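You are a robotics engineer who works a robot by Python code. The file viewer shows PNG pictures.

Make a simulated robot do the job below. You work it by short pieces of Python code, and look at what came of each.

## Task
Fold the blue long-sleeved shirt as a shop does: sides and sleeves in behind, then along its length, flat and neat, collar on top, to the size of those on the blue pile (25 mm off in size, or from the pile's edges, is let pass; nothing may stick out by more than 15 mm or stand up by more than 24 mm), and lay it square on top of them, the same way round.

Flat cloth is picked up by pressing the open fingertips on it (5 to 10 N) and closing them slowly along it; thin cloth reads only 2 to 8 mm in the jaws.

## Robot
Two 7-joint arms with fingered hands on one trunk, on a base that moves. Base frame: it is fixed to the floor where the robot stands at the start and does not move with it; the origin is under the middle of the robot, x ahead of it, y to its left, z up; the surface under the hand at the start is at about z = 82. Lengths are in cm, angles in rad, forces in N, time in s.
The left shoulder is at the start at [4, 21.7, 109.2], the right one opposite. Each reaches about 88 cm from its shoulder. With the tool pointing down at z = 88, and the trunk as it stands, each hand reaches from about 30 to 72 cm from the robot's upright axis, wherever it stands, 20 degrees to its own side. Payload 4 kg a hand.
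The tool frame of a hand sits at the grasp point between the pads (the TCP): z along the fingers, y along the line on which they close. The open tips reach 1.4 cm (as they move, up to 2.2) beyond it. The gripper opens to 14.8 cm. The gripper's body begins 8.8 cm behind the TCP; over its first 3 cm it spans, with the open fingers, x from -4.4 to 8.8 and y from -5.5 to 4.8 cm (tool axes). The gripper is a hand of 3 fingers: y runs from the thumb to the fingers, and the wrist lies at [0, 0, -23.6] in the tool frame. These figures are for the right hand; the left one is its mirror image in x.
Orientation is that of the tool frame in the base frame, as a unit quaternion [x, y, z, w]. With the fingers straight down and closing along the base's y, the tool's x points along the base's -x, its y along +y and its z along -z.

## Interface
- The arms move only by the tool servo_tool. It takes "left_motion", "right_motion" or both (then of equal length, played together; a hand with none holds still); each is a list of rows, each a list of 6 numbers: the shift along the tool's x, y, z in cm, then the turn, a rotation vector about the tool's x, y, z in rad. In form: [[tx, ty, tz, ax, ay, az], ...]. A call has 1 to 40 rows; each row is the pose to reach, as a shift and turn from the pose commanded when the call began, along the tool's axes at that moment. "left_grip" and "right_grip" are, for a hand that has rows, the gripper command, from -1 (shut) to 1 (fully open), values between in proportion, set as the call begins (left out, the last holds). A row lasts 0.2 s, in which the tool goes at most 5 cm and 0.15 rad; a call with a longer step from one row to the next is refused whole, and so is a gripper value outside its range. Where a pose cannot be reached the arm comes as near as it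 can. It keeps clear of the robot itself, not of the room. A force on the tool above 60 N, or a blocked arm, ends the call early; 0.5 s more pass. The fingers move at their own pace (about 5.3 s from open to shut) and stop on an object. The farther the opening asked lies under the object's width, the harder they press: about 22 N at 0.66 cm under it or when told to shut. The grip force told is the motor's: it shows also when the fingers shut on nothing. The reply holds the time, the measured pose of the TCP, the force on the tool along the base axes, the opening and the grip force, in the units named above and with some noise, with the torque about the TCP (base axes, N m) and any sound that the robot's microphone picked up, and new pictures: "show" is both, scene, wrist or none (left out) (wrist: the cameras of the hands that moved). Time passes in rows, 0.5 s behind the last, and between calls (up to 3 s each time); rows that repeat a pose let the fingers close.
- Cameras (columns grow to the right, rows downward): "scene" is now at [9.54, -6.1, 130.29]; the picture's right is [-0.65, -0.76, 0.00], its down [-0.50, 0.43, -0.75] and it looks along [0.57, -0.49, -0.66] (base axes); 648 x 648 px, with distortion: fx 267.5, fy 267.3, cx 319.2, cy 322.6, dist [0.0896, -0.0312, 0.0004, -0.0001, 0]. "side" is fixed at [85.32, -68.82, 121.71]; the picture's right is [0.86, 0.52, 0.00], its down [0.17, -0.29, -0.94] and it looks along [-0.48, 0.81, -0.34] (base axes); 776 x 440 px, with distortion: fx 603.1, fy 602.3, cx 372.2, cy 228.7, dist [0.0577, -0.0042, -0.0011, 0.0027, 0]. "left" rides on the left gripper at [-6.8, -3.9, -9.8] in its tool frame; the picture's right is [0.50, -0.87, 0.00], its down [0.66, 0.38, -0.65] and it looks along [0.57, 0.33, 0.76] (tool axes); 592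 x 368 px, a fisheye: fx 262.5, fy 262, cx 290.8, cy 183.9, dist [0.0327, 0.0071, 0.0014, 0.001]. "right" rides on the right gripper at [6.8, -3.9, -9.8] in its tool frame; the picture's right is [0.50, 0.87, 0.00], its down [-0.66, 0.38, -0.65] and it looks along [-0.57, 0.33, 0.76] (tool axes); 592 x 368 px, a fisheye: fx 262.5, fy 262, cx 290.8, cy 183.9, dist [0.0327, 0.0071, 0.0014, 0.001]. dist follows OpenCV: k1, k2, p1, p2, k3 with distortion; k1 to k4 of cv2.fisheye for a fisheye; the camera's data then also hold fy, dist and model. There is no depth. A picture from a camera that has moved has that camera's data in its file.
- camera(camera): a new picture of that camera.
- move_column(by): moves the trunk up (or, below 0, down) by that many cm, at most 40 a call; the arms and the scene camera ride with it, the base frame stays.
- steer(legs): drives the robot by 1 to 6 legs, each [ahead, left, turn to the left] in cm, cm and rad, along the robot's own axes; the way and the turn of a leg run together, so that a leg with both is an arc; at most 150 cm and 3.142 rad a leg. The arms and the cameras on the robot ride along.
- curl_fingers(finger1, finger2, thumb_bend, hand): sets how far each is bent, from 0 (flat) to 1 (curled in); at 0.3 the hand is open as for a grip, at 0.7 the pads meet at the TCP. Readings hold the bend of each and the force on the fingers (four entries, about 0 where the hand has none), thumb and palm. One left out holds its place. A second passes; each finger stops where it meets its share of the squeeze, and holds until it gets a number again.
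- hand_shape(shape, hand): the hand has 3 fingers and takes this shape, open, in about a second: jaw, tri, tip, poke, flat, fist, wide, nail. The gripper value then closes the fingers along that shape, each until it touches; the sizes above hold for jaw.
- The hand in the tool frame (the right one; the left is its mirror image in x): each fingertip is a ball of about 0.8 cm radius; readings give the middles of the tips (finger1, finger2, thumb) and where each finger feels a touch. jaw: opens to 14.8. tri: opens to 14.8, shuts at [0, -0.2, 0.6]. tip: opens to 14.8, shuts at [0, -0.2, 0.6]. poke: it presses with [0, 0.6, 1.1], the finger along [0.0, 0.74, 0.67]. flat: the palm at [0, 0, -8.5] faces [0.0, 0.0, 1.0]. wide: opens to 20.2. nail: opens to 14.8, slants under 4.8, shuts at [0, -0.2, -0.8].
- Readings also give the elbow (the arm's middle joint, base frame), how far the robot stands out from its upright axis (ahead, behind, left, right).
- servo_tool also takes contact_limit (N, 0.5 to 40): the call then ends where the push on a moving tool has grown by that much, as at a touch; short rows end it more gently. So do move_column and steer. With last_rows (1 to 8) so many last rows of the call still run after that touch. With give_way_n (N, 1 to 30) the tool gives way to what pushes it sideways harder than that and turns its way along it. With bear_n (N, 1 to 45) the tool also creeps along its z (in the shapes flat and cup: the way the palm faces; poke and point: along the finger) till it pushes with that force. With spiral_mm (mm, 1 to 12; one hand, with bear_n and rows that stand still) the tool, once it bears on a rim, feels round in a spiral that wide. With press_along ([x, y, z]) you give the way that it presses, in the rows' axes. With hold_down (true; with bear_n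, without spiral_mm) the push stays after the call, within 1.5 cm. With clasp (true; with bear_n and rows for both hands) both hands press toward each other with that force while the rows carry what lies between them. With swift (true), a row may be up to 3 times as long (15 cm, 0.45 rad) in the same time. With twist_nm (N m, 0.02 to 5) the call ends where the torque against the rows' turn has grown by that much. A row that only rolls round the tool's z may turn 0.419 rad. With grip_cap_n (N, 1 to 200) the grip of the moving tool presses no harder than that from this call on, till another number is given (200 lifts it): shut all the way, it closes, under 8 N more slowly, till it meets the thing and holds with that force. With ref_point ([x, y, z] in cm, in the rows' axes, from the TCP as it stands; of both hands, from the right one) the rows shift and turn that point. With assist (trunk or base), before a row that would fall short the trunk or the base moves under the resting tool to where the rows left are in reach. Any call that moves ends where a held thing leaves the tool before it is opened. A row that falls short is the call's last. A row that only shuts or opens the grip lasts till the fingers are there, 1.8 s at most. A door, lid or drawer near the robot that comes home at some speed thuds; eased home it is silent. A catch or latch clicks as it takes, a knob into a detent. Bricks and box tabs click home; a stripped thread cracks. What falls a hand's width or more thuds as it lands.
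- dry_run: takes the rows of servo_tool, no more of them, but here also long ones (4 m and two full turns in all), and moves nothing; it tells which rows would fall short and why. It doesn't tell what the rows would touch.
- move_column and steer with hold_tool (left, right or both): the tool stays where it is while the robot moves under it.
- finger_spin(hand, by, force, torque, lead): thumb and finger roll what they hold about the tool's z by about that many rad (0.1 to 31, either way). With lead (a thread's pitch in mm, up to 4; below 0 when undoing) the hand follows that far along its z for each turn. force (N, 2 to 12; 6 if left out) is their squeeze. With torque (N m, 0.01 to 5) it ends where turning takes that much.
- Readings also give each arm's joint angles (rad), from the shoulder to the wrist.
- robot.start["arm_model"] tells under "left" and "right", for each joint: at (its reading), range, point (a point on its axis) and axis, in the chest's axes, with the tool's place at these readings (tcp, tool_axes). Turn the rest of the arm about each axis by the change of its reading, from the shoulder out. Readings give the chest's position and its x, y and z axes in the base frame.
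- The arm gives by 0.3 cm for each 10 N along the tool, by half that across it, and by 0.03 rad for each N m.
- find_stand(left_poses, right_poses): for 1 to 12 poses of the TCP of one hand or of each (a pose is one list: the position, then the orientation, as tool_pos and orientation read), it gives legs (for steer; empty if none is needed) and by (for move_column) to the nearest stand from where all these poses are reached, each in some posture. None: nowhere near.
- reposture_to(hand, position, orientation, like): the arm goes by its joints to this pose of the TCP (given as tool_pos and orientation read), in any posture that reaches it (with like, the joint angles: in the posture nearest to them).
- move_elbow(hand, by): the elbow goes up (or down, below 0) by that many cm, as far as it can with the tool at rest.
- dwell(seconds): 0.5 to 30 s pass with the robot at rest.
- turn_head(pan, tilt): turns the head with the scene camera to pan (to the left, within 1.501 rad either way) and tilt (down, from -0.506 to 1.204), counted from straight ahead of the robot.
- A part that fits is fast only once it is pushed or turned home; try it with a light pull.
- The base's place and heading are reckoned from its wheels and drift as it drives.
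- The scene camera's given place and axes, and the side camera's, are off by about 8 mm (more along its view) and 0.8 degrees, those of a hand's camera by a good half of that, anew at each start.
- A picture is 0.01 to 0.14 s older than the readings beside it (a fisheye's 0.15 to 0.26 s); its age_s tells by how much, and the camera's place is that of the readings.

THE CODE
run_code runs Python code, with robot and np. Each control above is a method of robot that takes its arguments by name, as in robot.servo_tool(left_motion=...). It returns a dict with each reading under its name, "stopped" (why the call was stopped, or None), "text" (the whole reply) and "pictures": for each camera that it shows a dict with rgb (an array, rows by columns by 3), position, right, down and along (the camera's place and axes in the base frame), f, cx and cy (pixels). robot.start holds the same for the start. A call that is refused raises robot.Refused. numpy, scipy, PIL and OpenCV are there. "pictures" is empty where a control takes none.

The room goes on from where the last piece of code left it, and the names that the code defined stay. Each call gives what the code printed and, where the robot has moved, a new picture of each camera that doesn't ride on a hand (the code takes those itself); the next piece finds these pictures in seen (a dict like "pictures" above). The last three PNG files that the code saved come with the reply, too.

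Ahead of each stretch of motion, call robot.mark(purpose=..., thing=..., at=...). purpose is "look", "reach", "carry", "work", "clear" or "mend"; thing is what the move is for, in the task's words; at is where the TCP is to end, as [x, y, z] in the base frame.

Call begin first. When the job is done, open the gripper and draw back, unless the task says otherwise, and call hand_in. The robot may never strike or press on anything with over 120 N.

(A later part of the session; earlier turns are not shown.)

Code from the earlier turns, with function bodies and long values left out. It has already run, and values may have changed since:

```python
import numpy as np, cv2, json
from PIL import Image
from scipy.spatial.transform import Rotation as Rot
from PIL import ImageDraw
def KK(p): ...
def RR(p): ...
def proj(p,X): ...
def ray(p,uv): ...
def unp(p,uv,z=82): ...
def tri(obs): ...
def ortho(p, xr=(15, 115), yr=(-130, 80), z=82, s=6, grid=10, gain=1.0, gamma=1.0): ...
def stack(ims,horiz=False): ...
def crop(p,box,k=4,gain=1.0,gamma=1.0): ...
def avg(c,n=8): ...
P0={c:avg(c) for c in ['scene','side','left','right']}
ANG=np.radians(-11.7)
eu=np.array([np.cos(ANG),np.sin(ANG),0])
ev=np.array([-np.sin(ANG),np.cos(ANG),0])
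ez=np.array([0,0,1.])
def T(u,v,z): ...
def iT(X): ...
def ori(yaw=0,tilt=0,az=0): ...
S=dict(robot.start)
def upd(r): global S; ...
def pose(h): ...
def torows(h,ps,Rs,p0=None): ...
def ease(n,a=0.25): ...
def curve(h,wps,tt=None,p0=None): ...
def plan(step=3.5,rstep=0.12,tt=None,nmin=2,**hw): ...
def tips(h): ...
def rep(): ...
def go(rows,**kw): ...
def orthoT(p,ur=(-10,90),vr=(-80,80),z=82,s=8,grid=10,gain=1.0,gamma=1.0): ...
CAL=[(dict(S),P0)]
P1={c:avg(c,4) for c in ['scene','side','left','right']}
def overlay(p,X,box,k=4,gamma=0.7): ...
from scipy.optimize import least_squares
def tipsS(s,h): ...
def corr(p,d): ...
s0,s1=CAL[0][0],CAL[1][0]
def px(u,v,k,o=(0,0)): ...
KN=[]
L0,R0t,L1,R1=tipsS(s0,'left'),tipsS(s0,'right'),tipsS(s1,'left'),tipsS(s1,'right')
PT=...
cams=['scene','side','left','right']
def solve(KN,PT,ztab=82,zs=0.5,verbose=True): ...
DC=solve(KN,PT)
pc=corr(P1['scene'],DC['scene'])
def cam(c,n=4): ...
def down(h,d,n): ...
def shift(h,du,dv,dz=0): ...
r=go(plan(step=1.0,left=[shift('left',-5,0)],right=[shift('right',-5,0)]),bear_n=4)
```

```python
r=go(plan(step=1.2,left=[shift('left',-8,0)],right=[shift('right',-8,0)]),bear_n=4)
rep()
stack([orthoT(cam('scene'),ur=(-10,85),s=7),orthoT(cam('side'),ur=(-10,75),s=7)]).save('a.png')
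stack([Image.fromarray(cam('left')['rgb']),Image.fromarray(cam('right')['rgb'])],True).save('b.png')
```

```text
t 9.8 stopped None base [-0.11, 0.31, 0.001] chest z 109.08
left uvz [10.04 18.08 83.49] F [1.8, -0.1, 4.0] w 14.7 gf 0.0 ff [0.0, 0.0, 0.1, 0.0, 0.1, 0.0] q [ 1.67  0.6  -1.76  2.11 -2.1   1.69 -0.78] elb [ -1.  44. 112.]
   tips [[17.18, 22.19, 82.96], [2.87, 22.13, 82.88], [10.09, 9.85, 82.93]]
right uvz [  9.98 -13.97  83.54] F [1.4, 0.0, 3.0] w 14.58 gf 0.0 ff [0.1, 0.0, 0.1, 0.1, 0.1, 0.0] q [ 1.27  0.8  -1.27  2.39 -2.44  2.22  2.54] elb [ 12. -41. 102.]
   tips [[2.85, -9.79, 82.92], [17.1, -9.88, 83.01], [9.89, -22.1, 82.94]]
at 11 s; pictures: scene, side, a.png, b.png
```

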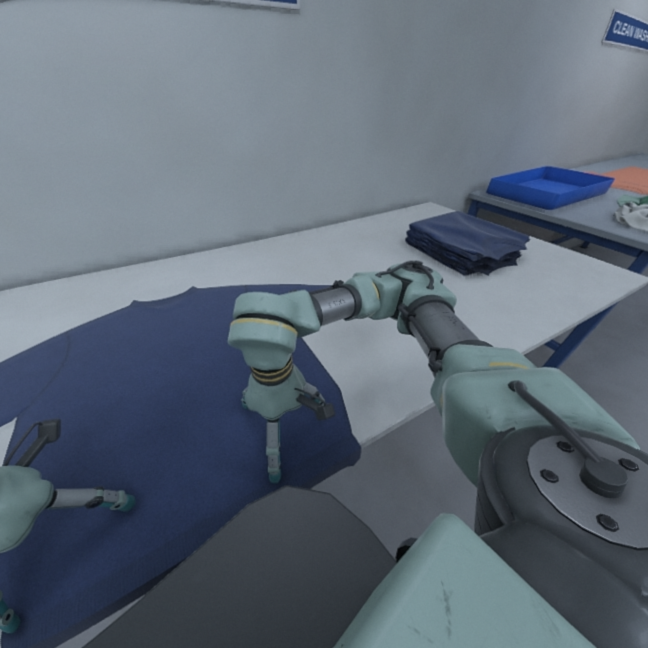

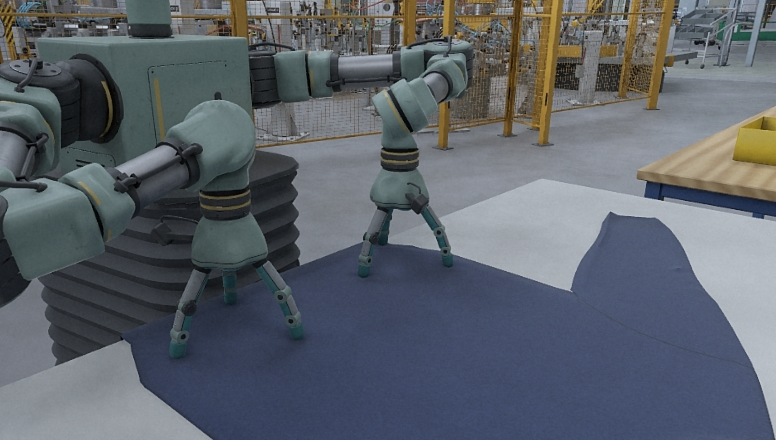

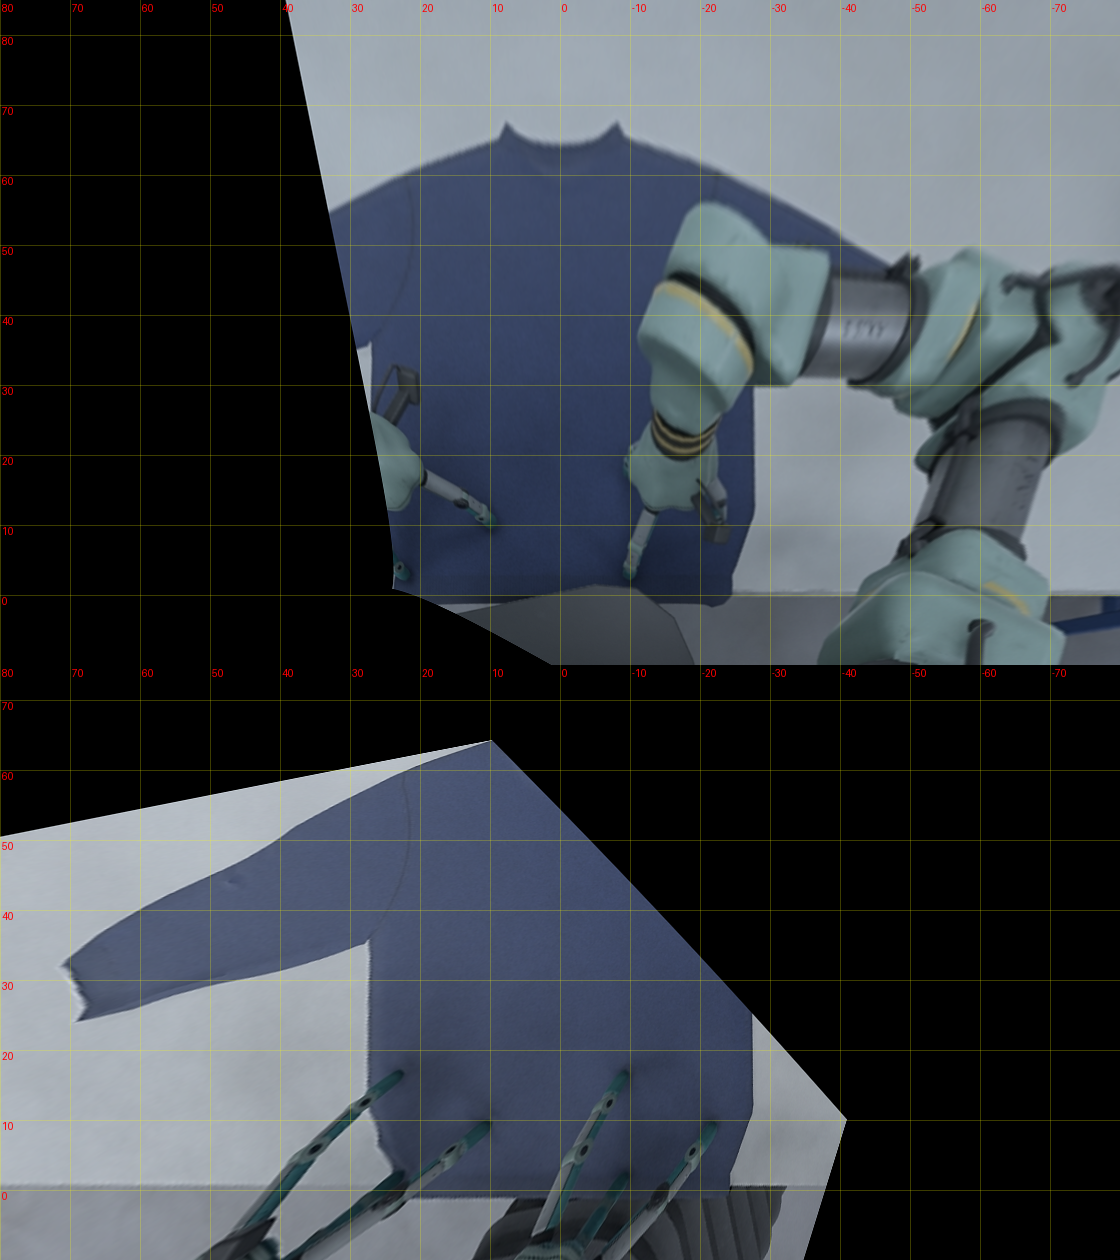

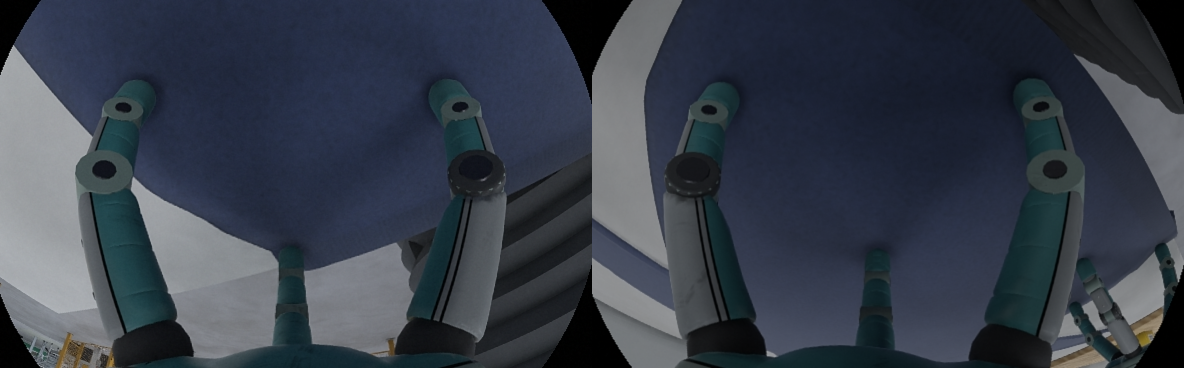

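```python
def basepose():
    x,y,h=S['robot x, y, heading']; return np.array([x,y,0.]),h
def emu(stand,p,R,dz=0):
    "pose at present stand equivalent to world pose p,R seen from stand (u,v,phi deg)"
    b,h=basepose(); b2=T(stand[0],stand[1],0); h2=ANG+np.radians(stand[2])
    Q=Rot.from_rotvec([0,0,h-h2]); return b+Q.apply(np.array(p)-b2)-dz*ez,Q*R
def test(stand,dz=0,**hw):
    rows={}
    for h,w in hw.items():
        e=[emu(stand,p,R,dz) if p is not None else R for p,R in w]
        rows[h+'_motion']=torows(h,[a for a,b in e],[b for a,b in e])
    try: t=robot.dry_run(**rows)['text']
    except robot.Refused as e: t='REFUSED '+str(e)
    return '\n'.join(l for l in t.split('\n') if 'fingertips at the last' not in l)
for st in [(-23.5,-44,60),(-24.5,-44,52),(-23.5,-48,60),(-23.5,-40,60)]:
  for yl in [-19,101]:
    L=[(None,shift('left',0,0,9)),(T(5,-24.8,90),ori(yl)),(T(5,-24.8,84),ori(yl)),(T(5,-14,91),ori(yl)),(T(5,-5,85),ori(yl))]
    Rr=[(None,shift('right',0,0,9)),(T(53,-29,90),ori(120)),(T(53,-29,84),ori(120)),(T(53,-14,94),ori(120,15,35)),(T(53,-1,85),ori(120,33,42))]
    print(st,yl,test(st,left=L,right=Rr))
```

```text
(-23.5, -44, 60) -19 every row is in reach
(-23.5, -44, 60) 101 every row is in reach
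(-24.5, -44, 52) -19 right hand would fall short: row 5 (row 5: the arm is stretched; short by 5.0 cm and 0.105 rad; no clear posture reaches the last pose from here; it does with the base 10.0 cm ahead and 0.0 to the left; it does with the tool turned by [-0.175, -0.489, -0.052] rad about the base axes; with assist the robot looks for a place from which the rows are in reach)
(-24.5, -44, 52) 101 right hand would fall short: row 5 (row 5: the arm is stretched; short by 5.0 cm and 0.105 rad; no clear posture reaches the last pose from here; it does with the base 10.0 cm ahead and 0.0 to the left; it does with the tool turned by [-0.175, -0.489, -0.052] rad about the base axes; with assist the robot looks for a place from which the rows are in reach)
(-23.5, -48, 60) -19 right hand would fall short: row 5 (row 5: the arm is stretched; short by 0.7 cm and 0.017 rad; the last pose is in reach with the trunk moved by -5.0 cm; with assist the robot looks for a place from which the rows are in reach)
(-23.5, -48, 60) 101 right hand would fall short: row 5 (row 5: the arm is stretched; short by 0.7 cm and 0.017 rad; the last pose is in reach with the trunk moved by -5.0 cm; with assist the robot looks for a place from which the rows are in reach)
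(-23.5, -40, 60) -19 every row is in reach
(-23.5, -40, 60) 101 every row is in reach
at 11 s; pictures: scene, side
```

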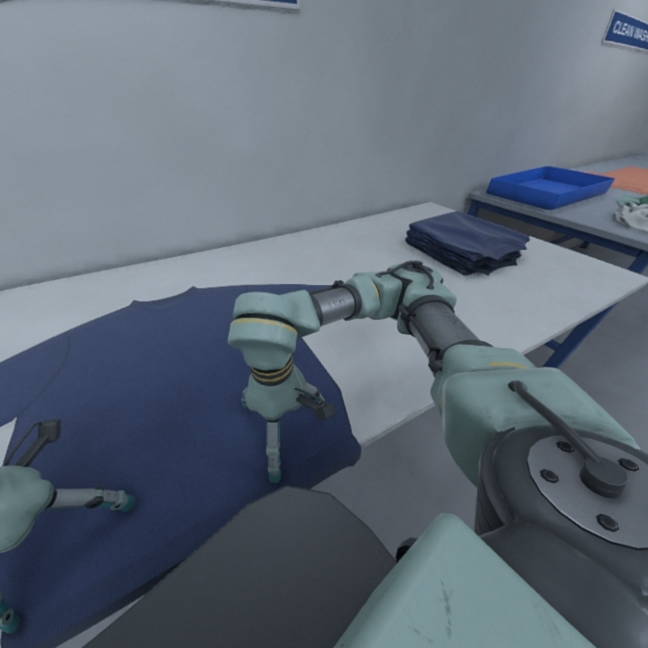

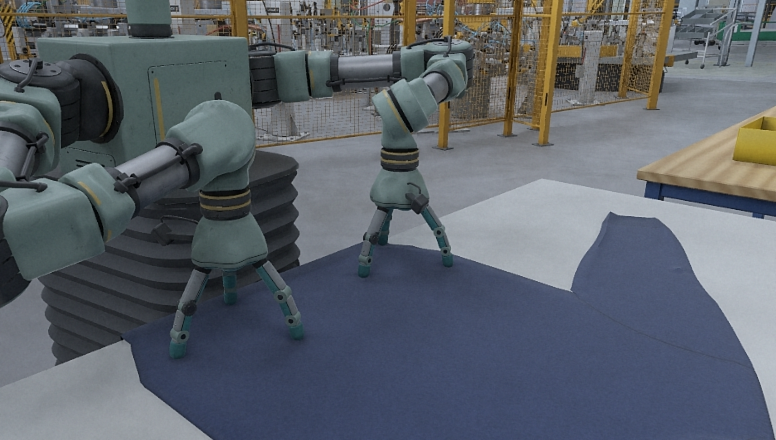

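```python
def legto(u,v,phi):
    b,h=basepose(); d=T(u,v,0)-b; th=(ANG+np.radians(phi)-h+np.pi)%(2*np.pi)-np.pi
    a=h+th/2; k=1 if abs(th)<1e-6 else (th/2)/np.sin(th/2)
    return [float(k*(d[0]*np.cos(a)+d[1]*np.sin(a))),float(k*(-d[0]*np.sin(a)+d[1]*np.cos(a))),float(th)]
def standnow():
    b,h=basepose(); return np.r_[iT(b)[:2],np.degrees(h-ANG)].round(2)
st=(-23.7,-41,62)
robot.mark(purpose='reach',thing="shirt's right side: hem and shoulder",at=T(53,-29,84).round(1).tolist())
eL=emu(st,T(7,-22,95),ori(-19)); eR=emu(st,T(51,-31,96),ori(120))
rows=plan(step=4.2,rstep=0.13,tt=[0.12,1],left=[shift('left',0,0,4),eL],right=[shift('right',0,0,4),eR])
t=robot.dry_run(**rows)['text'];print(len(rows['left_motion']),t)
if 'every row' in t:
    go(rows);rep()
    leg=legto(*st);print(leg)
    r=upd(robot.steer(legs=[leg]));rep();print(standnow())
```

```text
23 every row is in reach
left fingertips at the last pose, as now bent (base frame): [[36.0, -24.2, 94.3], [33.8, -10.1, 94.3], [22.8, -19.0, 94.3]]
right fingertips at the last pose, as now bent (base frame): [[36.6, -64.7, 95.5], [44.1, -52.6, 95.4], [50.8, -65.2, 95.5]]
t 16.1 stopped None base [-0.11, 0.31, 0.001] chest z 109.08
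left uvz [  6.25 -13.85  94.9 ] F [0.6, 0.4, 0.5] w 14.8 gf 0.1 ff [0.0, 0.0, 0.1, 0.0, 0.0, 0.0] q [ 1.93 -0.25 -1.59  1.66 -1.76  1.72 -1.63] elb [  6.  14. 121.]
   tips [[12.69, -19.14, 94.26], [7.62, -5.73, 94.22], [-1.46, -16.74, 94.39]]
right uvz [ 27.69 -53.39  96.05] F [0.0, 0.5, 0.3] w 14.8 gf 0.1 ff [0.0, 0.0, 0.0, 0.0, 0.0, 0.1] q [ 1.91  1.28 -1.67  1.22 -2.39  2.28 -0.33] elb [  0. -54. 113.]
   tips [[21.49, -58.62, 95.46], [26.29, -45.31, 95.48], [35.43, -56.22, 95.4]]
[-20.545884648859793, -34.451093577578725, 0.8769006137531479]
t 19.2 stopped None base [-3.46, -38.52, 0.88] chest z 109.08
left uvz [  6.73 -22.4   94.88] F [0.4, 0.5, -0.7] w 14.8 gf 0.0 ff [0.0, 0.1, 0.1, 0.0, 0.0, 0.0] q [ 1.93 -0.25 -1.59  1.66 -1.76  1.72 -1.63] elb [-15.  -5. 121.]
   tips [[14.91, -20.76, 94.25], [1.31, -16.2, 94.21], [4.09, -30.2, 94.36]]
right uvz [ 50.91 -30.88  96.  ] F [0.0, 0.1, 0.2] w 14.8 gf 0.0 ff [0.0, 0.0, 0.0, 0.1, 0.0, 0.0] q [ 1.91  1.28 -1.67  1.23 -2.39  2.27 -0.33] elb [ 34. -53. 113.]
   tips [[51.01, -38.99, 95.39], [43.77, -26.83, 95.43], [58.01, -26.69, 95.37]]
[-23.21 -41.08  62.12]
at 19 s; pictures: scene, side
```

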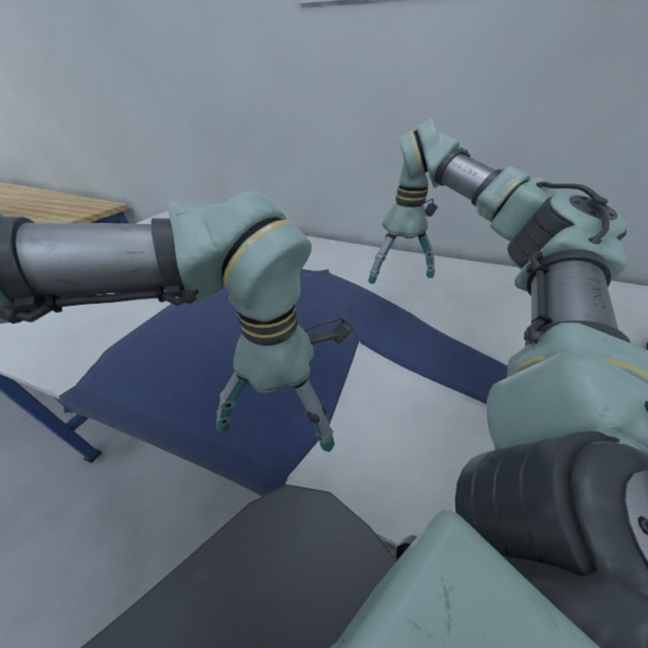

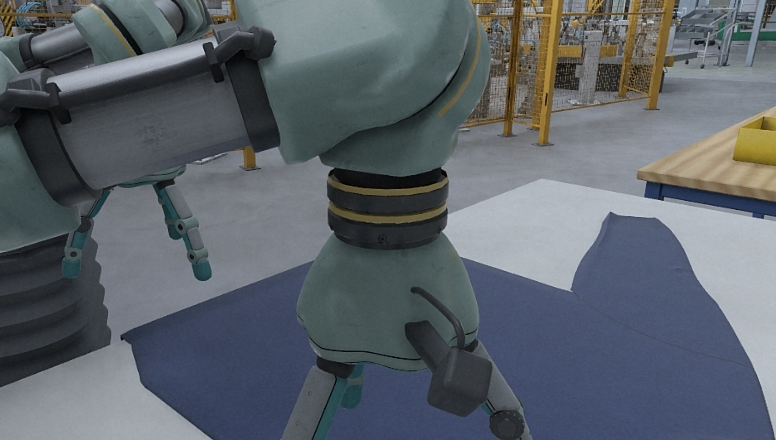

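```python
PP={c:cam(c) for c in cams}
def mark(I,pts,ur,vr,s,col=(255,0,0)):
    D=ImageDraw.Draw(I)
    for u,v in pts:
        x=(vr[1]-v)*s;y=(ur[1]-u)*s;D.ellipse([x-3,y-3,x+3,y+3],outline=col)
    return I
ur=(-6,70);vr=(-50,10)
stack([orthoT(PP[c],ur=ur,vr=vr,s=9,grid=5,z=82.3,gamma=0.8,gain=1.2) for c in ['scene','left','right']],True).save('a.png')
overlay(PP['side'],np.r_[tips('left'),tips('right')],(0,160,776,440),2).save('b.png')
```

```text
at 19 s; pictures: a.png, b.png
```

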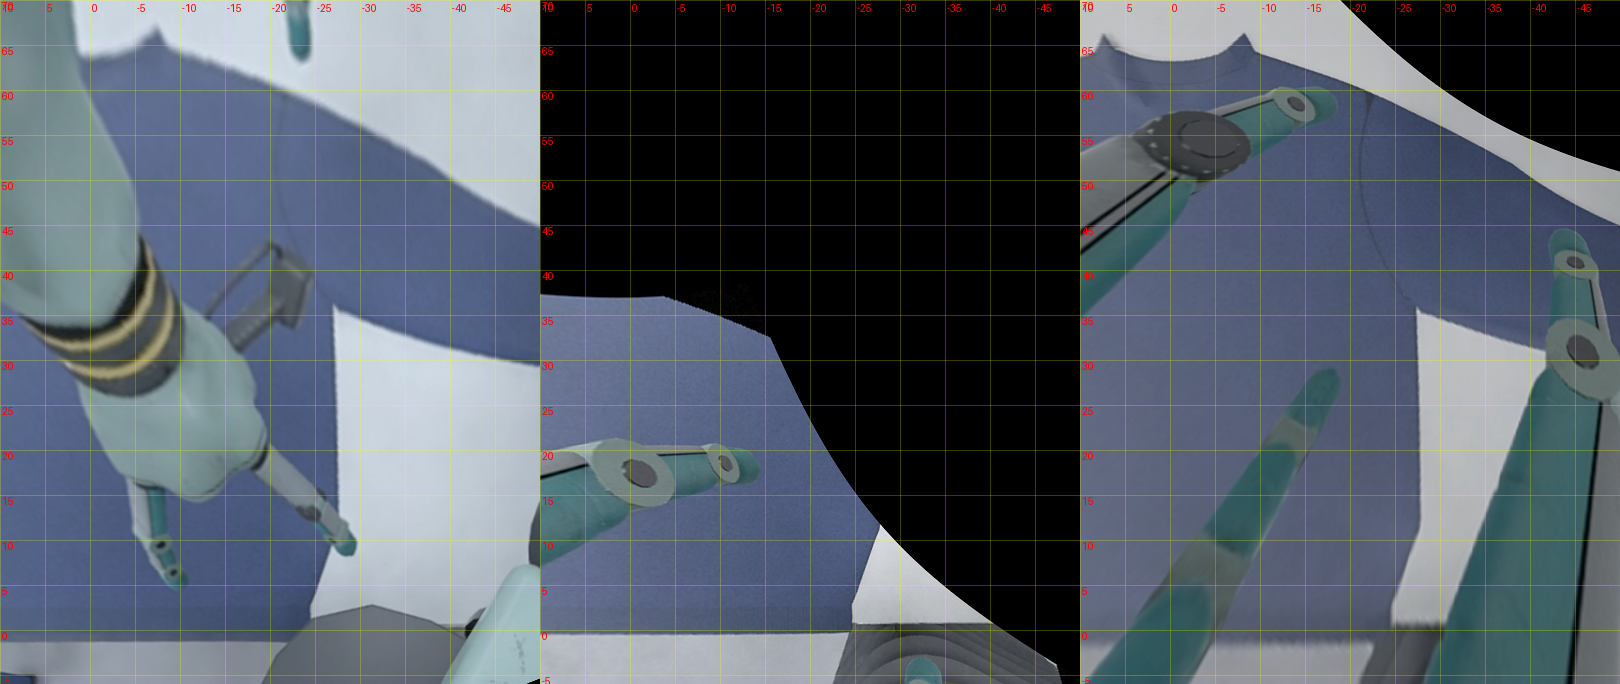

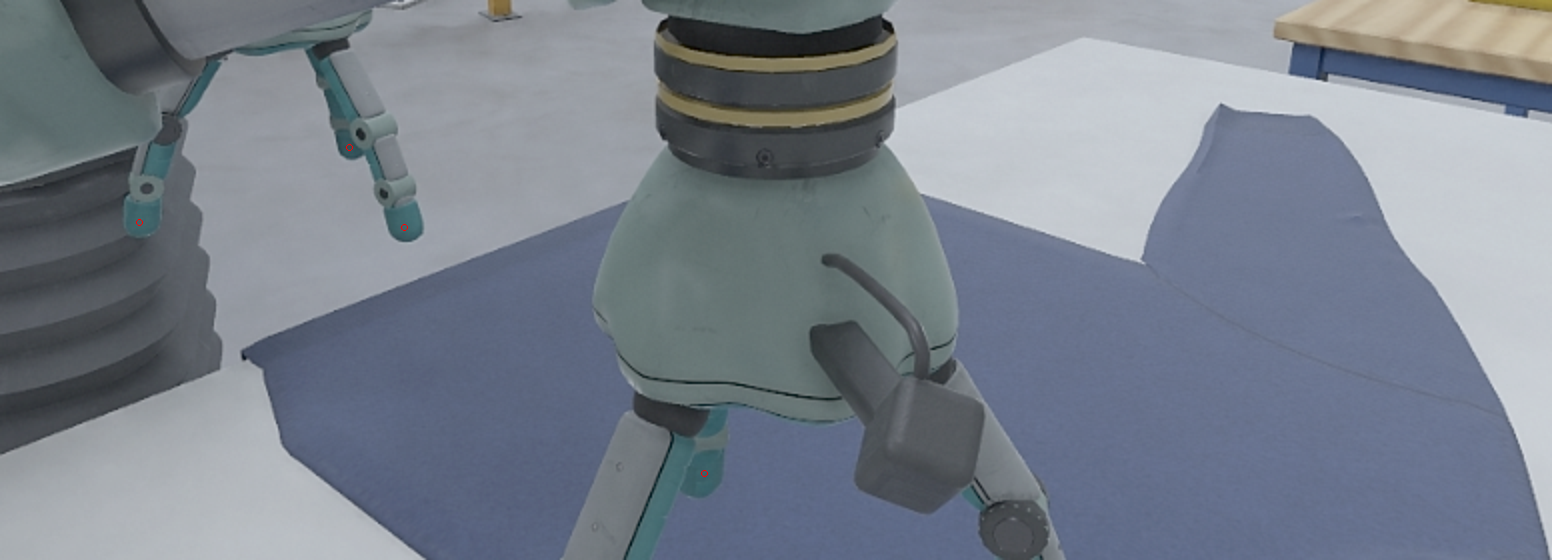

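```python
def gw(w): return float(np.clip(2*w/14.8-1,-1,1))
rows=plan(step=1.2,left=[(T(5.3,-25.4,85.3),ori(-19))],right=[(T(52.7,-28.8,85.3),ori(120))])
t=robot.dry_run(**rows)['text'];print(len(rows['left_motion']),t)
if 'every row' in t:
    go(rows,left_grip=gw(5.5),right_grip=gw(5.5));rep();print(S['left_fingertips'],S['right_fingertips'],S['left_bend'])
def wrist(name='w.png',k=1.35):
    global PW
    PW={c:cam(c,2) for c in ['left','right']}
    stack([crop(PW[c],(0,0,592,368),1,gamma=0.8,gain=1.15).resize((int(592*k),int(368*k)),Image.BICUBIC) for c in ['left','right']],True).save(name)
wrist()
```

```text
12 every row is in reach
left fingertips at the last pose, as now bent (base frame): [[35.9, -29.0, 84.7], [23.6, -21.7, 84.7], [23.4, -35.9, 84.7]]
right fingertips at the last pose, as now bent (base frame): [[71.6, -49.8, 84.8], [67.2, -36.4, 84.7], [81.1, -39.3, 84.7]]
t 22.6 stopped None base [-3.46, -38.52, 0.88] chest z 109.08
left uvz [  5.27 -25.33  85.34] F [0.0, -0.2, 0.5] w 5.44 gf 0.0 ff [0.0, 0.1, 0.1, 0.0, 0.0, 0.0] q [ 1.77 -0.31 -1.72  1.78 -1.9   1.58 -1.4 ] elb [-13.  -5. 115.]
   tips [[8.67, -24.75, 84.73], [3.05, -22.68, 84.74], [4.14, -28.68, 84.71]]
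right uvz [ 52.68 -28.77  85.28] F [0.0, 0.1, 1.0] w 5.45 gf 0.0 ff [0.1, 0.0, 0.0, 0.0, 0.0, 0.0] q [ 1.58  1.24 -1.57  1.13 -2.19  1.91 -0.16] elb [ 34. -50. 109.]
   tips [[52.72, -32.28, 84.75], [49.59, -27.06, 84.66], [55.8, -26.91, 84.66]]
[[-3.04, 1.65, 0.6], [2.95, 1.8, 0.59], [-0.01, -3.53, 0.65]] [[3.06, 1.73, 0.54], [-3.03, 1.82, 0.61], [-0.04, -3.63, 0.63]] [0.55, 0.55, 0.55]
at 23 s; pictures: scene, side, w.png
```

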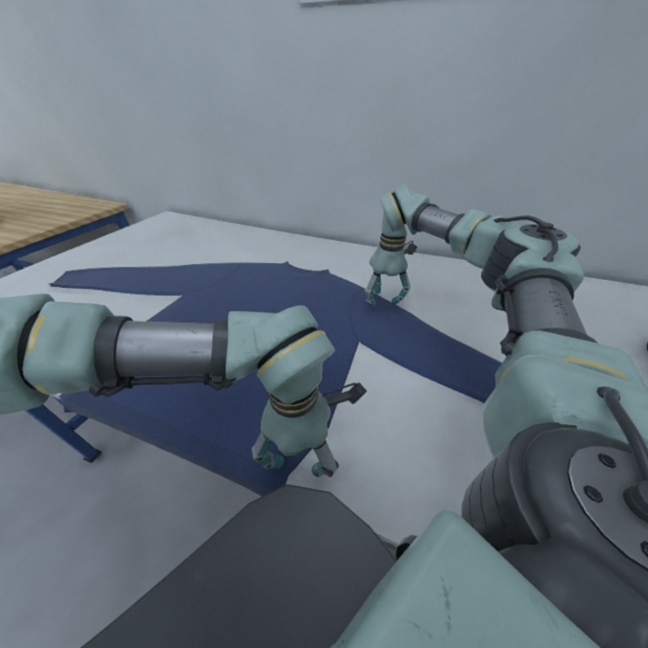

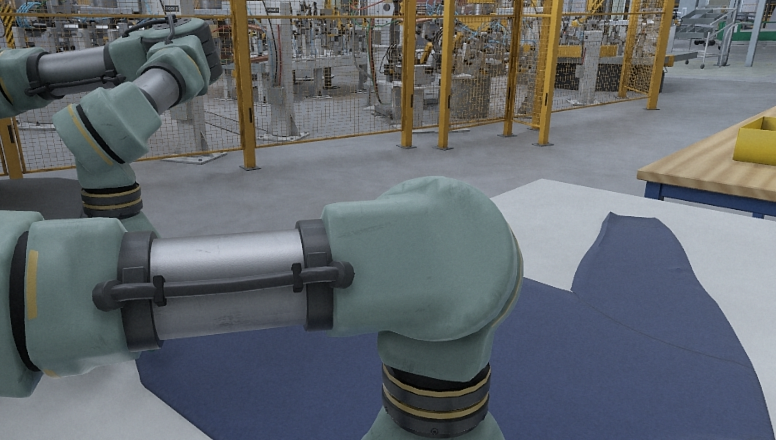

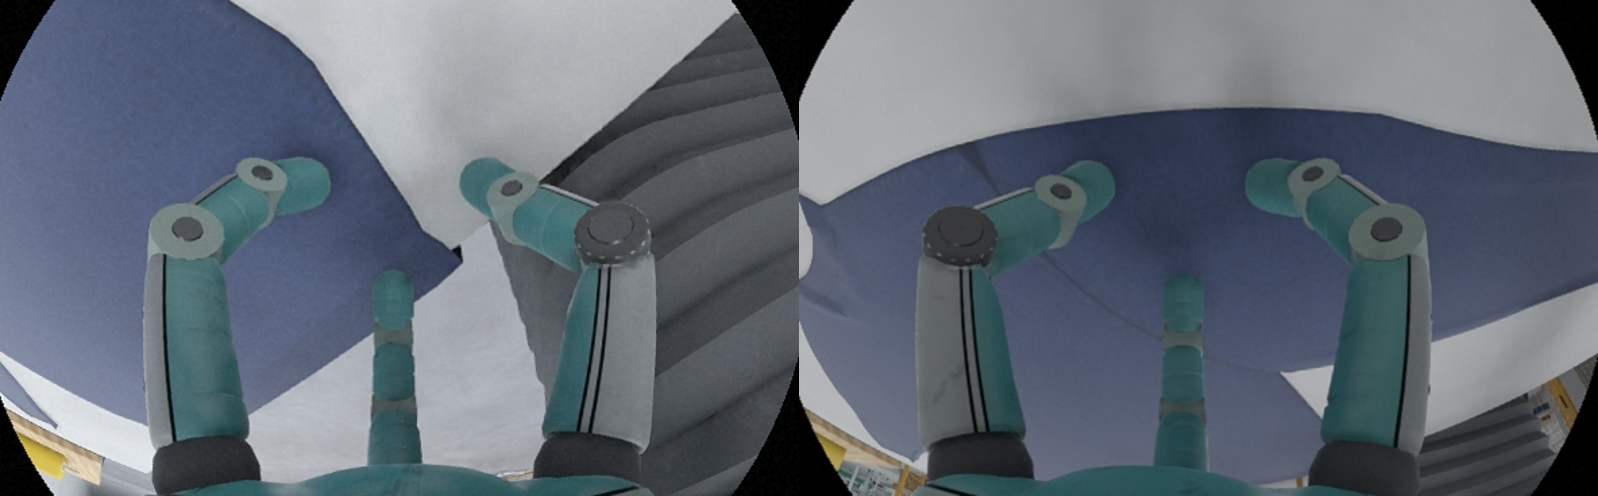

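```python
def zrows(h,z,n=3,hold=3):
    p,R=pose(h); return torows(h,[p+(z-p[2])*ez*t for t in list(ease(n))+[1]*hold],[R]*(n+hold))
go({'left_motion':zrows('left',83.7),'right_motion':zrows('right',83.7)},bear_n=7);rep()
robot.mark(purpose='work',thing="shirt's right side: pinch it up",at=T(51.7,-28.8,83.5).round(1).tolist())
def lin(h,du,dv,dz,n,hold=0):
    p,R=pose(h); return torows(h,[p+(du*eu+dv*ev+dz*ez)*t for t in list(np.arange(1,n+1)/n)+[1]*hold],[R]*(n+hold))
go({'left_motion':lin('left',0.9,0,0,9,3),'right_motion':lin('right',-0.9,0,0,9,3)},bear_n=7,left_grip=-1,right_grip=-1);rep()
wrist()
```

```text
t 24.4 stopped None base [-3.47, -38.52, 0.88] chest z 109.09
left uvz [  5.28 -25.35  83.61] F [1.1, 1.6, 10.1] w 5.46 gf 0.0 ff [0.0, 0.0, 0.0, 0.0, 0.1, 0.0] q [ 1.74 -0.32 -1.76  1.77 -1.92  1.56 -1.38] elb [-13.  -5. 114.]
   tips [[8.73, -24.56, 82.97], [3.07, -22.69, 83.03], [4.15, -28.69, 82.95]]
right uvz [ 52.57 -28.84  83.63] F [0.9, -0.2, 8.2] w 5.48 gf 0.1 ff [0.0, 0.0, 0.0, 0.0, 0.0, 0.0] q [ 1.53  1.24 -1.56  1.12 -2.16  1.86 -0.14] elb [ 34. -50. 108.]
   tips [[52.51, -32.37, 83.06], [49.64, -27.13, 83.04], [55.61, -27.09, 83.07]]
t 27.6 stopped None base [-3.47, -38.52, 0.88] chest z 109.08
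left uvz [  6.21 -25.33  83.63] F [0.1, 0.5, 5.7] w 0.0 gf 21.8 ff [0.0, 0.1, 0.1, 0.0, 0.1, 0.0] q [ 1.74 -0.33 -1.76  1.74 -1.91  1.56 -1.41] elb [-12.  -5. 114.]
   tips [[7.1, -25.12, 83.25], [5.74, -24.53, 83.01], [6.23, -25.47, 83.06]]
right uvz [ 51.66 -28.74  83.65] F [0.1, 0.9, 5.4] w 0.19 gf 22.1 ff [0.0, 0.0, 0.1, 0.1, 0.0, 0.1] q [ 1.52  1.25 -1.56  1.19 -2.17  1.86 -0.09] elb [ 34. -51. 108.]
   tips [[51.47, -29.92, 83.03], [50.48, -28.26, 83.13], [52.13, -28.39, 83.1]]
at 28 s; pictures: scene, side, w.png
```

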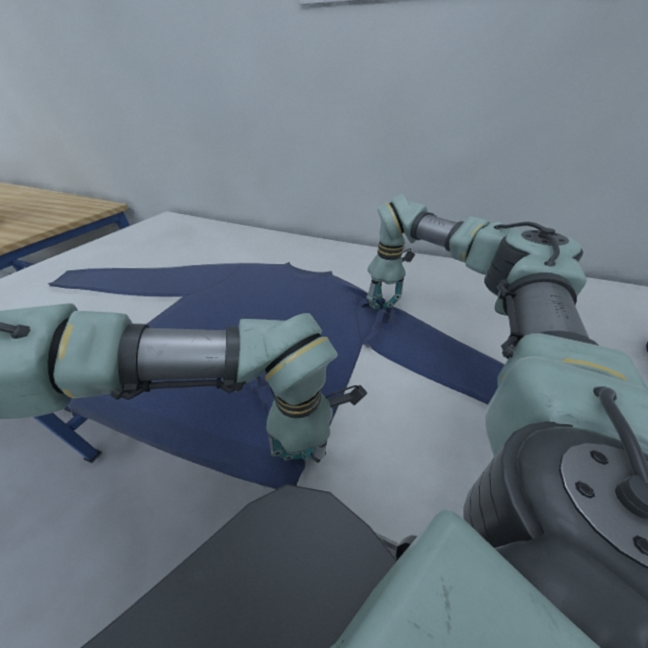

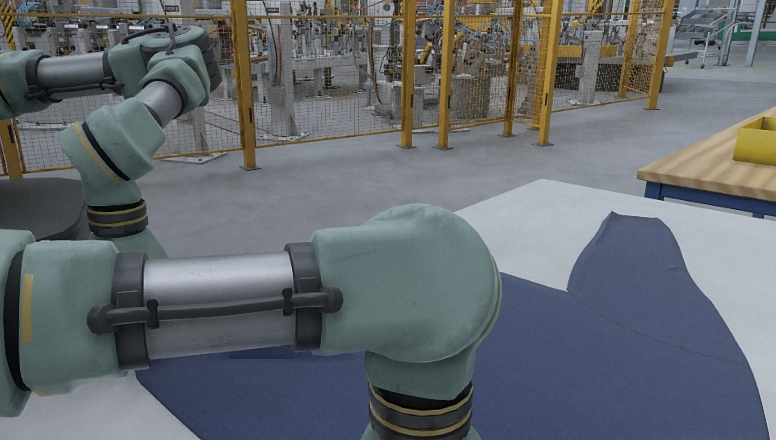

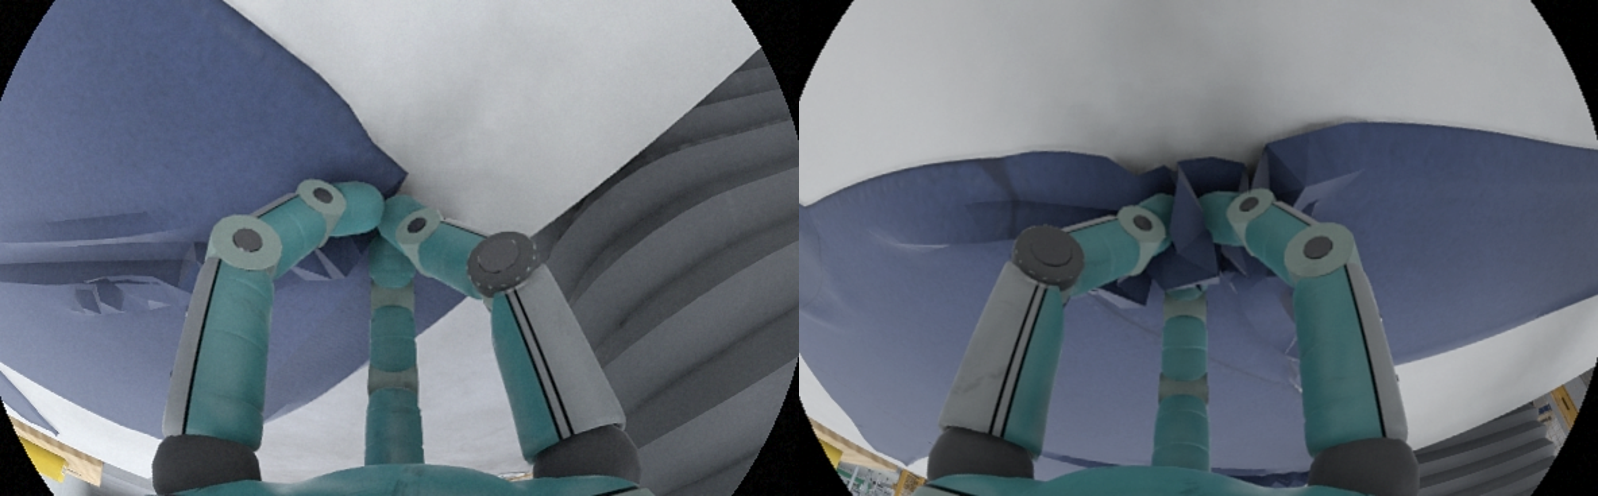

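```python
PP={c:cam(c) for c in cams}
crop(PP['left'],(100,80,420,280),4,gamma=0.7,gain=1.2).save('a.png')
crop(PP['scene'],(180,240,460,510),4,gamma=0.7,gain=1.2).save('b.png')
ur=(-6,70);vr=(-50,10)
stack([orthoT(PP[c],ur=ur,vr=vr,s=9,grid=5,z=82.3,gamma=0.8,gain=1.2) for c in ['scene','left','right']],True).save('c.png')
print(S['text'])
```

```text
time: 27.6
left_tool_pos: [28.55, -29.06, 83.63]
left_orientation: [0.264, 0.965, -0.001, 0.001]
left_ft_force: [0.1, 0.5, 5.7]
left_mean force: [0.84, 1.11, 7.3]
left_moment: [0.01, 0.03, 0.01]
left_width: 0.0
left_grip_force: 21.8
left_shape: jaw
left_bend: [0.7, 0.69, 0.7]
left_finger forces: [0.0, 0.1, 0.1, 0.0, 0.1, 0.0]
left_fingertips: [[-0.77, 0.48, 0.38], [0.71, 0.6, 0.62], [-0.06, -0.13, 0.57]]
left_joint angles: [1.74, -0.333, -1.758, 1.735, -1.909, 1.555, -1.408]
left_elbow: [14.4, -5.7, 114.3]
right_tool_pos: [72.36, -41.62, 83.65]
right_orientation: [0.811, -0.585, 0.002, -0.001]
right_ft_force: [0.1, 0.9, 5.4]
right_mean force: [-0.36, 0.77, 7.17]
right_moment: [-0.02, -0.05, -0.01]
right_width: 0.19
right_grip_force: 22.1
right_shape: jaw
right_bend: [0.68, 0.68, 0.7]
right_finger forces: [0.0, 0.0, 0.1, 0.1, 0.0, 0.1]
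right_fingertips: [[0.92, 0.76, 0.62], [-1.01, 0.78, 0.51], [-0.07, -0.58, 0.55]]
right_joint angles: [1.524, 1.255, -1.557, 1.189, -2.168, 1.857, -0.091]
right_elbow: [50.7, -59.9, 108.5]
left joints allow a turn about the tool's z of: [1.571, -4.887]
right joints allow a turn about the tool's z of: [3.142, -2.967]
trunk travel left (down, up): [-26.1, 24.4]
robot x, y, heading: [-3.47, -38.52, 0.88]
stands out: [52.0, 28.0, 28.0, 72.0]
chest position: [-3.32, -38.76, 109.08]
chest axes: [[0.6331, 0.774, -0.0032], [-0.774, 0.6331, 0.0024], [0.0039, 0.0009, 1.0]]
head pan, tilt: [-0.709, 0.717]
at 28 s; pictures: a.png, b.png, c.png
```

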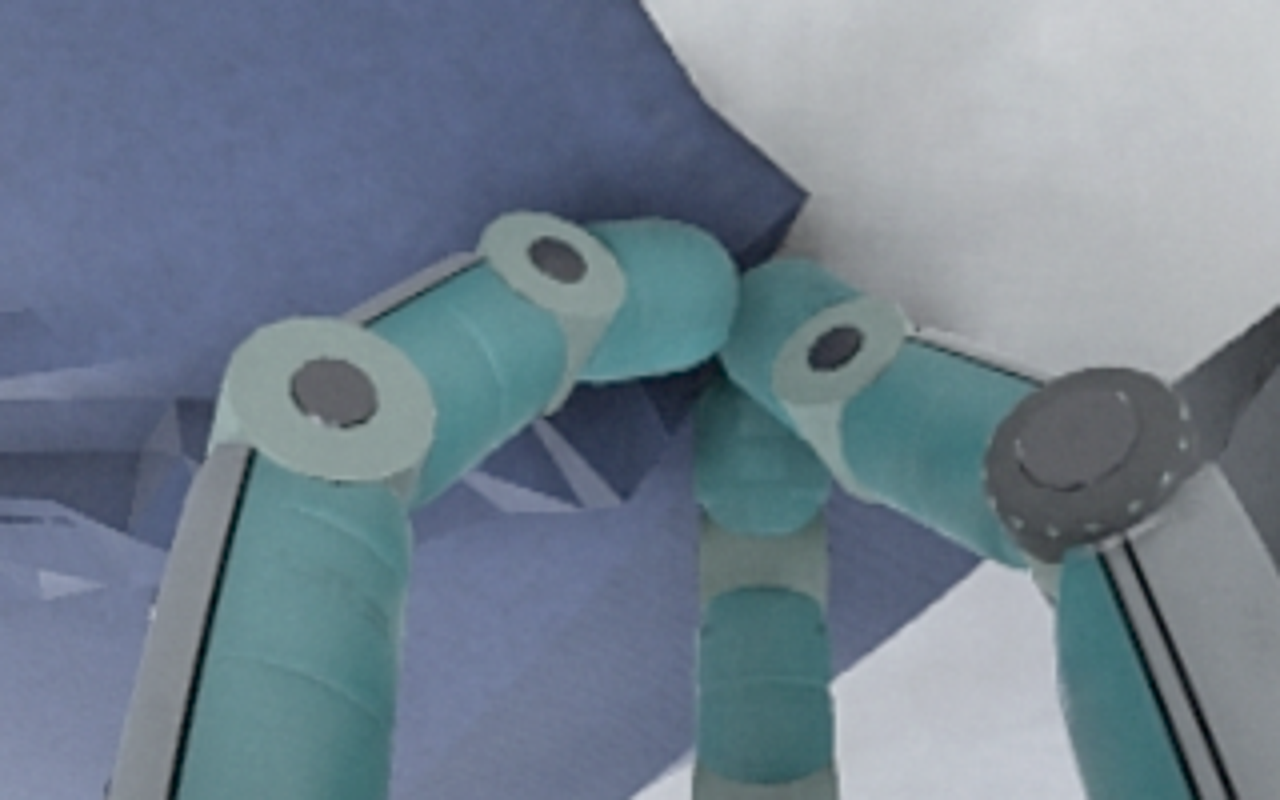

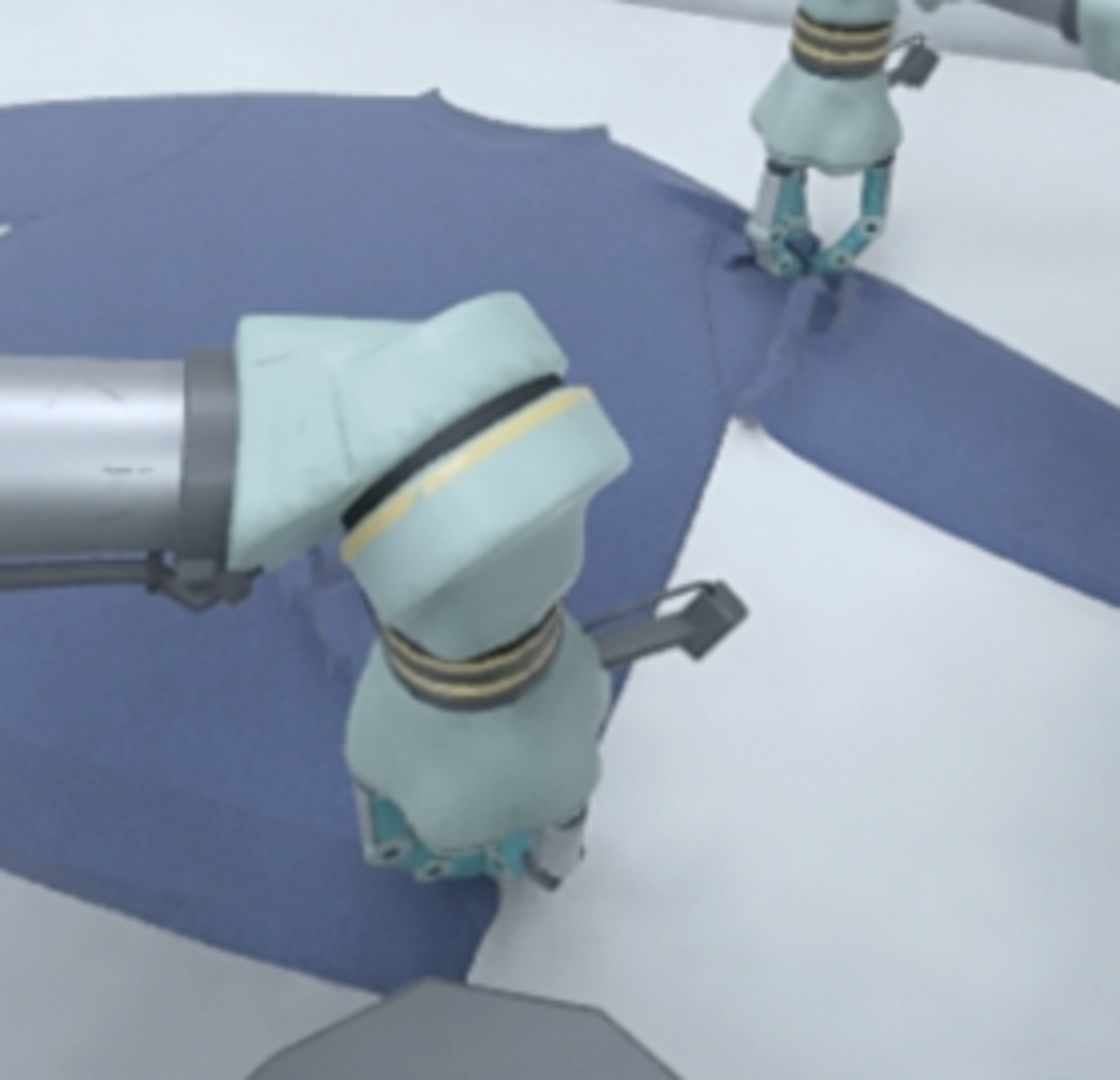

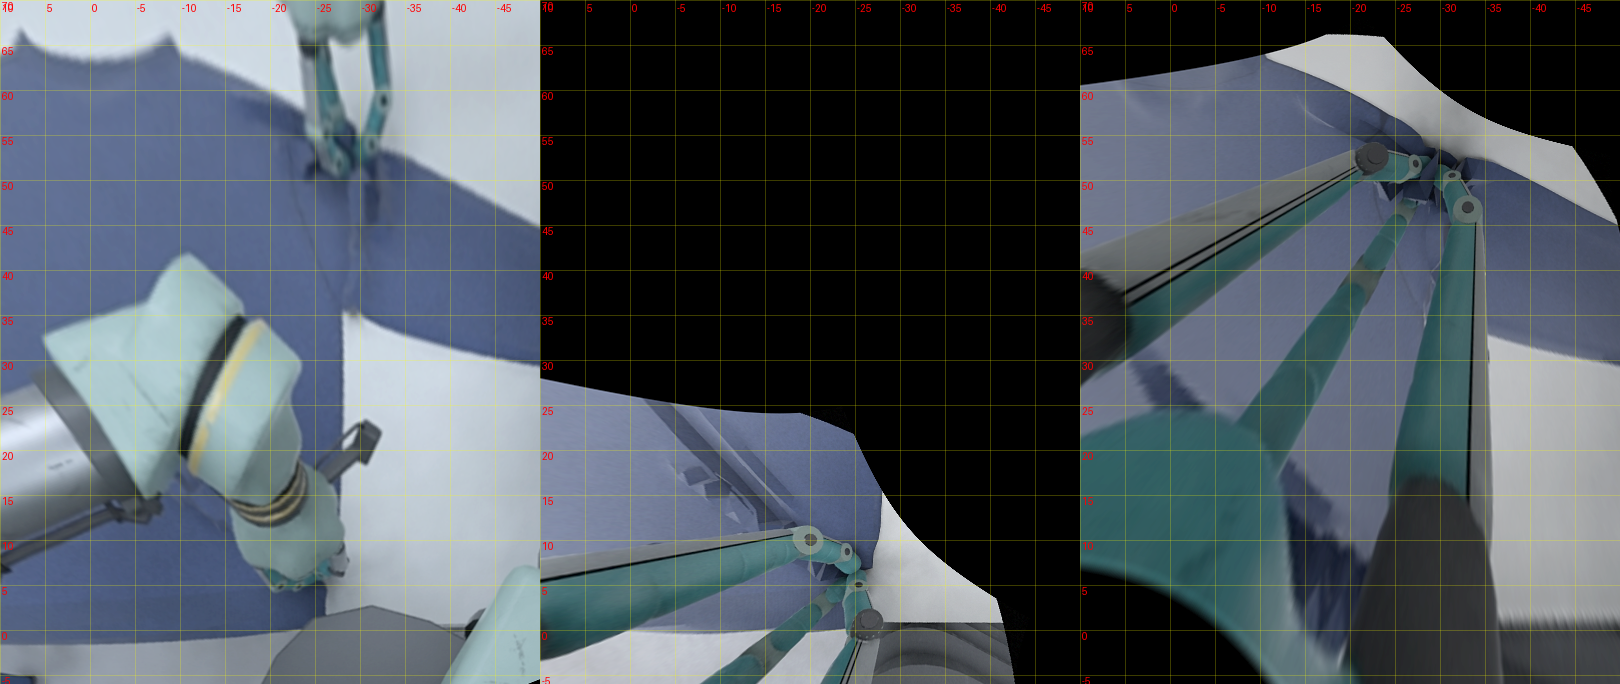

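```python
robot.mark(purpose='work',thing="shirt's right side: fold it in",at=T(52,-1.5,85).round(1).tolist())
go(plan(step=1.0,left=[shift('left',0,1.5,3)],right=[shift('right',0,2,3.5)]));rep();wrist()
```

```text
t 29.3 stopped None base [-3.47, -38.52, 0.88] chest z 109.08
left uvz [  6.15 -23.89  86.34] F [-0.2, 0.2, -0.2] w 0.0 gf 2.7 ff [0.1, 0.0, 0.0, 0.0, 0.0, 0.0] q [ 1.79 -0.3  -1.72  1.74 -1.86  1.58 -1.46] elb [-13.  -5. 116.]
   tips [[7.06, -23.74, 85.97], [5.75, -23.3, 85.86], [6.04, -24.16, 85.88]]
right uvz [ 51.76 -26.79  86.98] F [0.0, 0.0, 0.3] w 0.17 gf 22.2 ff [0.0, 0.0, 0.0, 0.0, 0.0, 0.0] q [ 1.62  1.2  -1.58  1.14 -2.22  1.96 -0.14] elb [ 34. -49. 110.]
   tips [[51.56, -27.97, 86.36], [50.58, -26.31, 86.46], [52.23, -26.44, 86.43]]
at 29 s; pictures: scene, side, w.png
```

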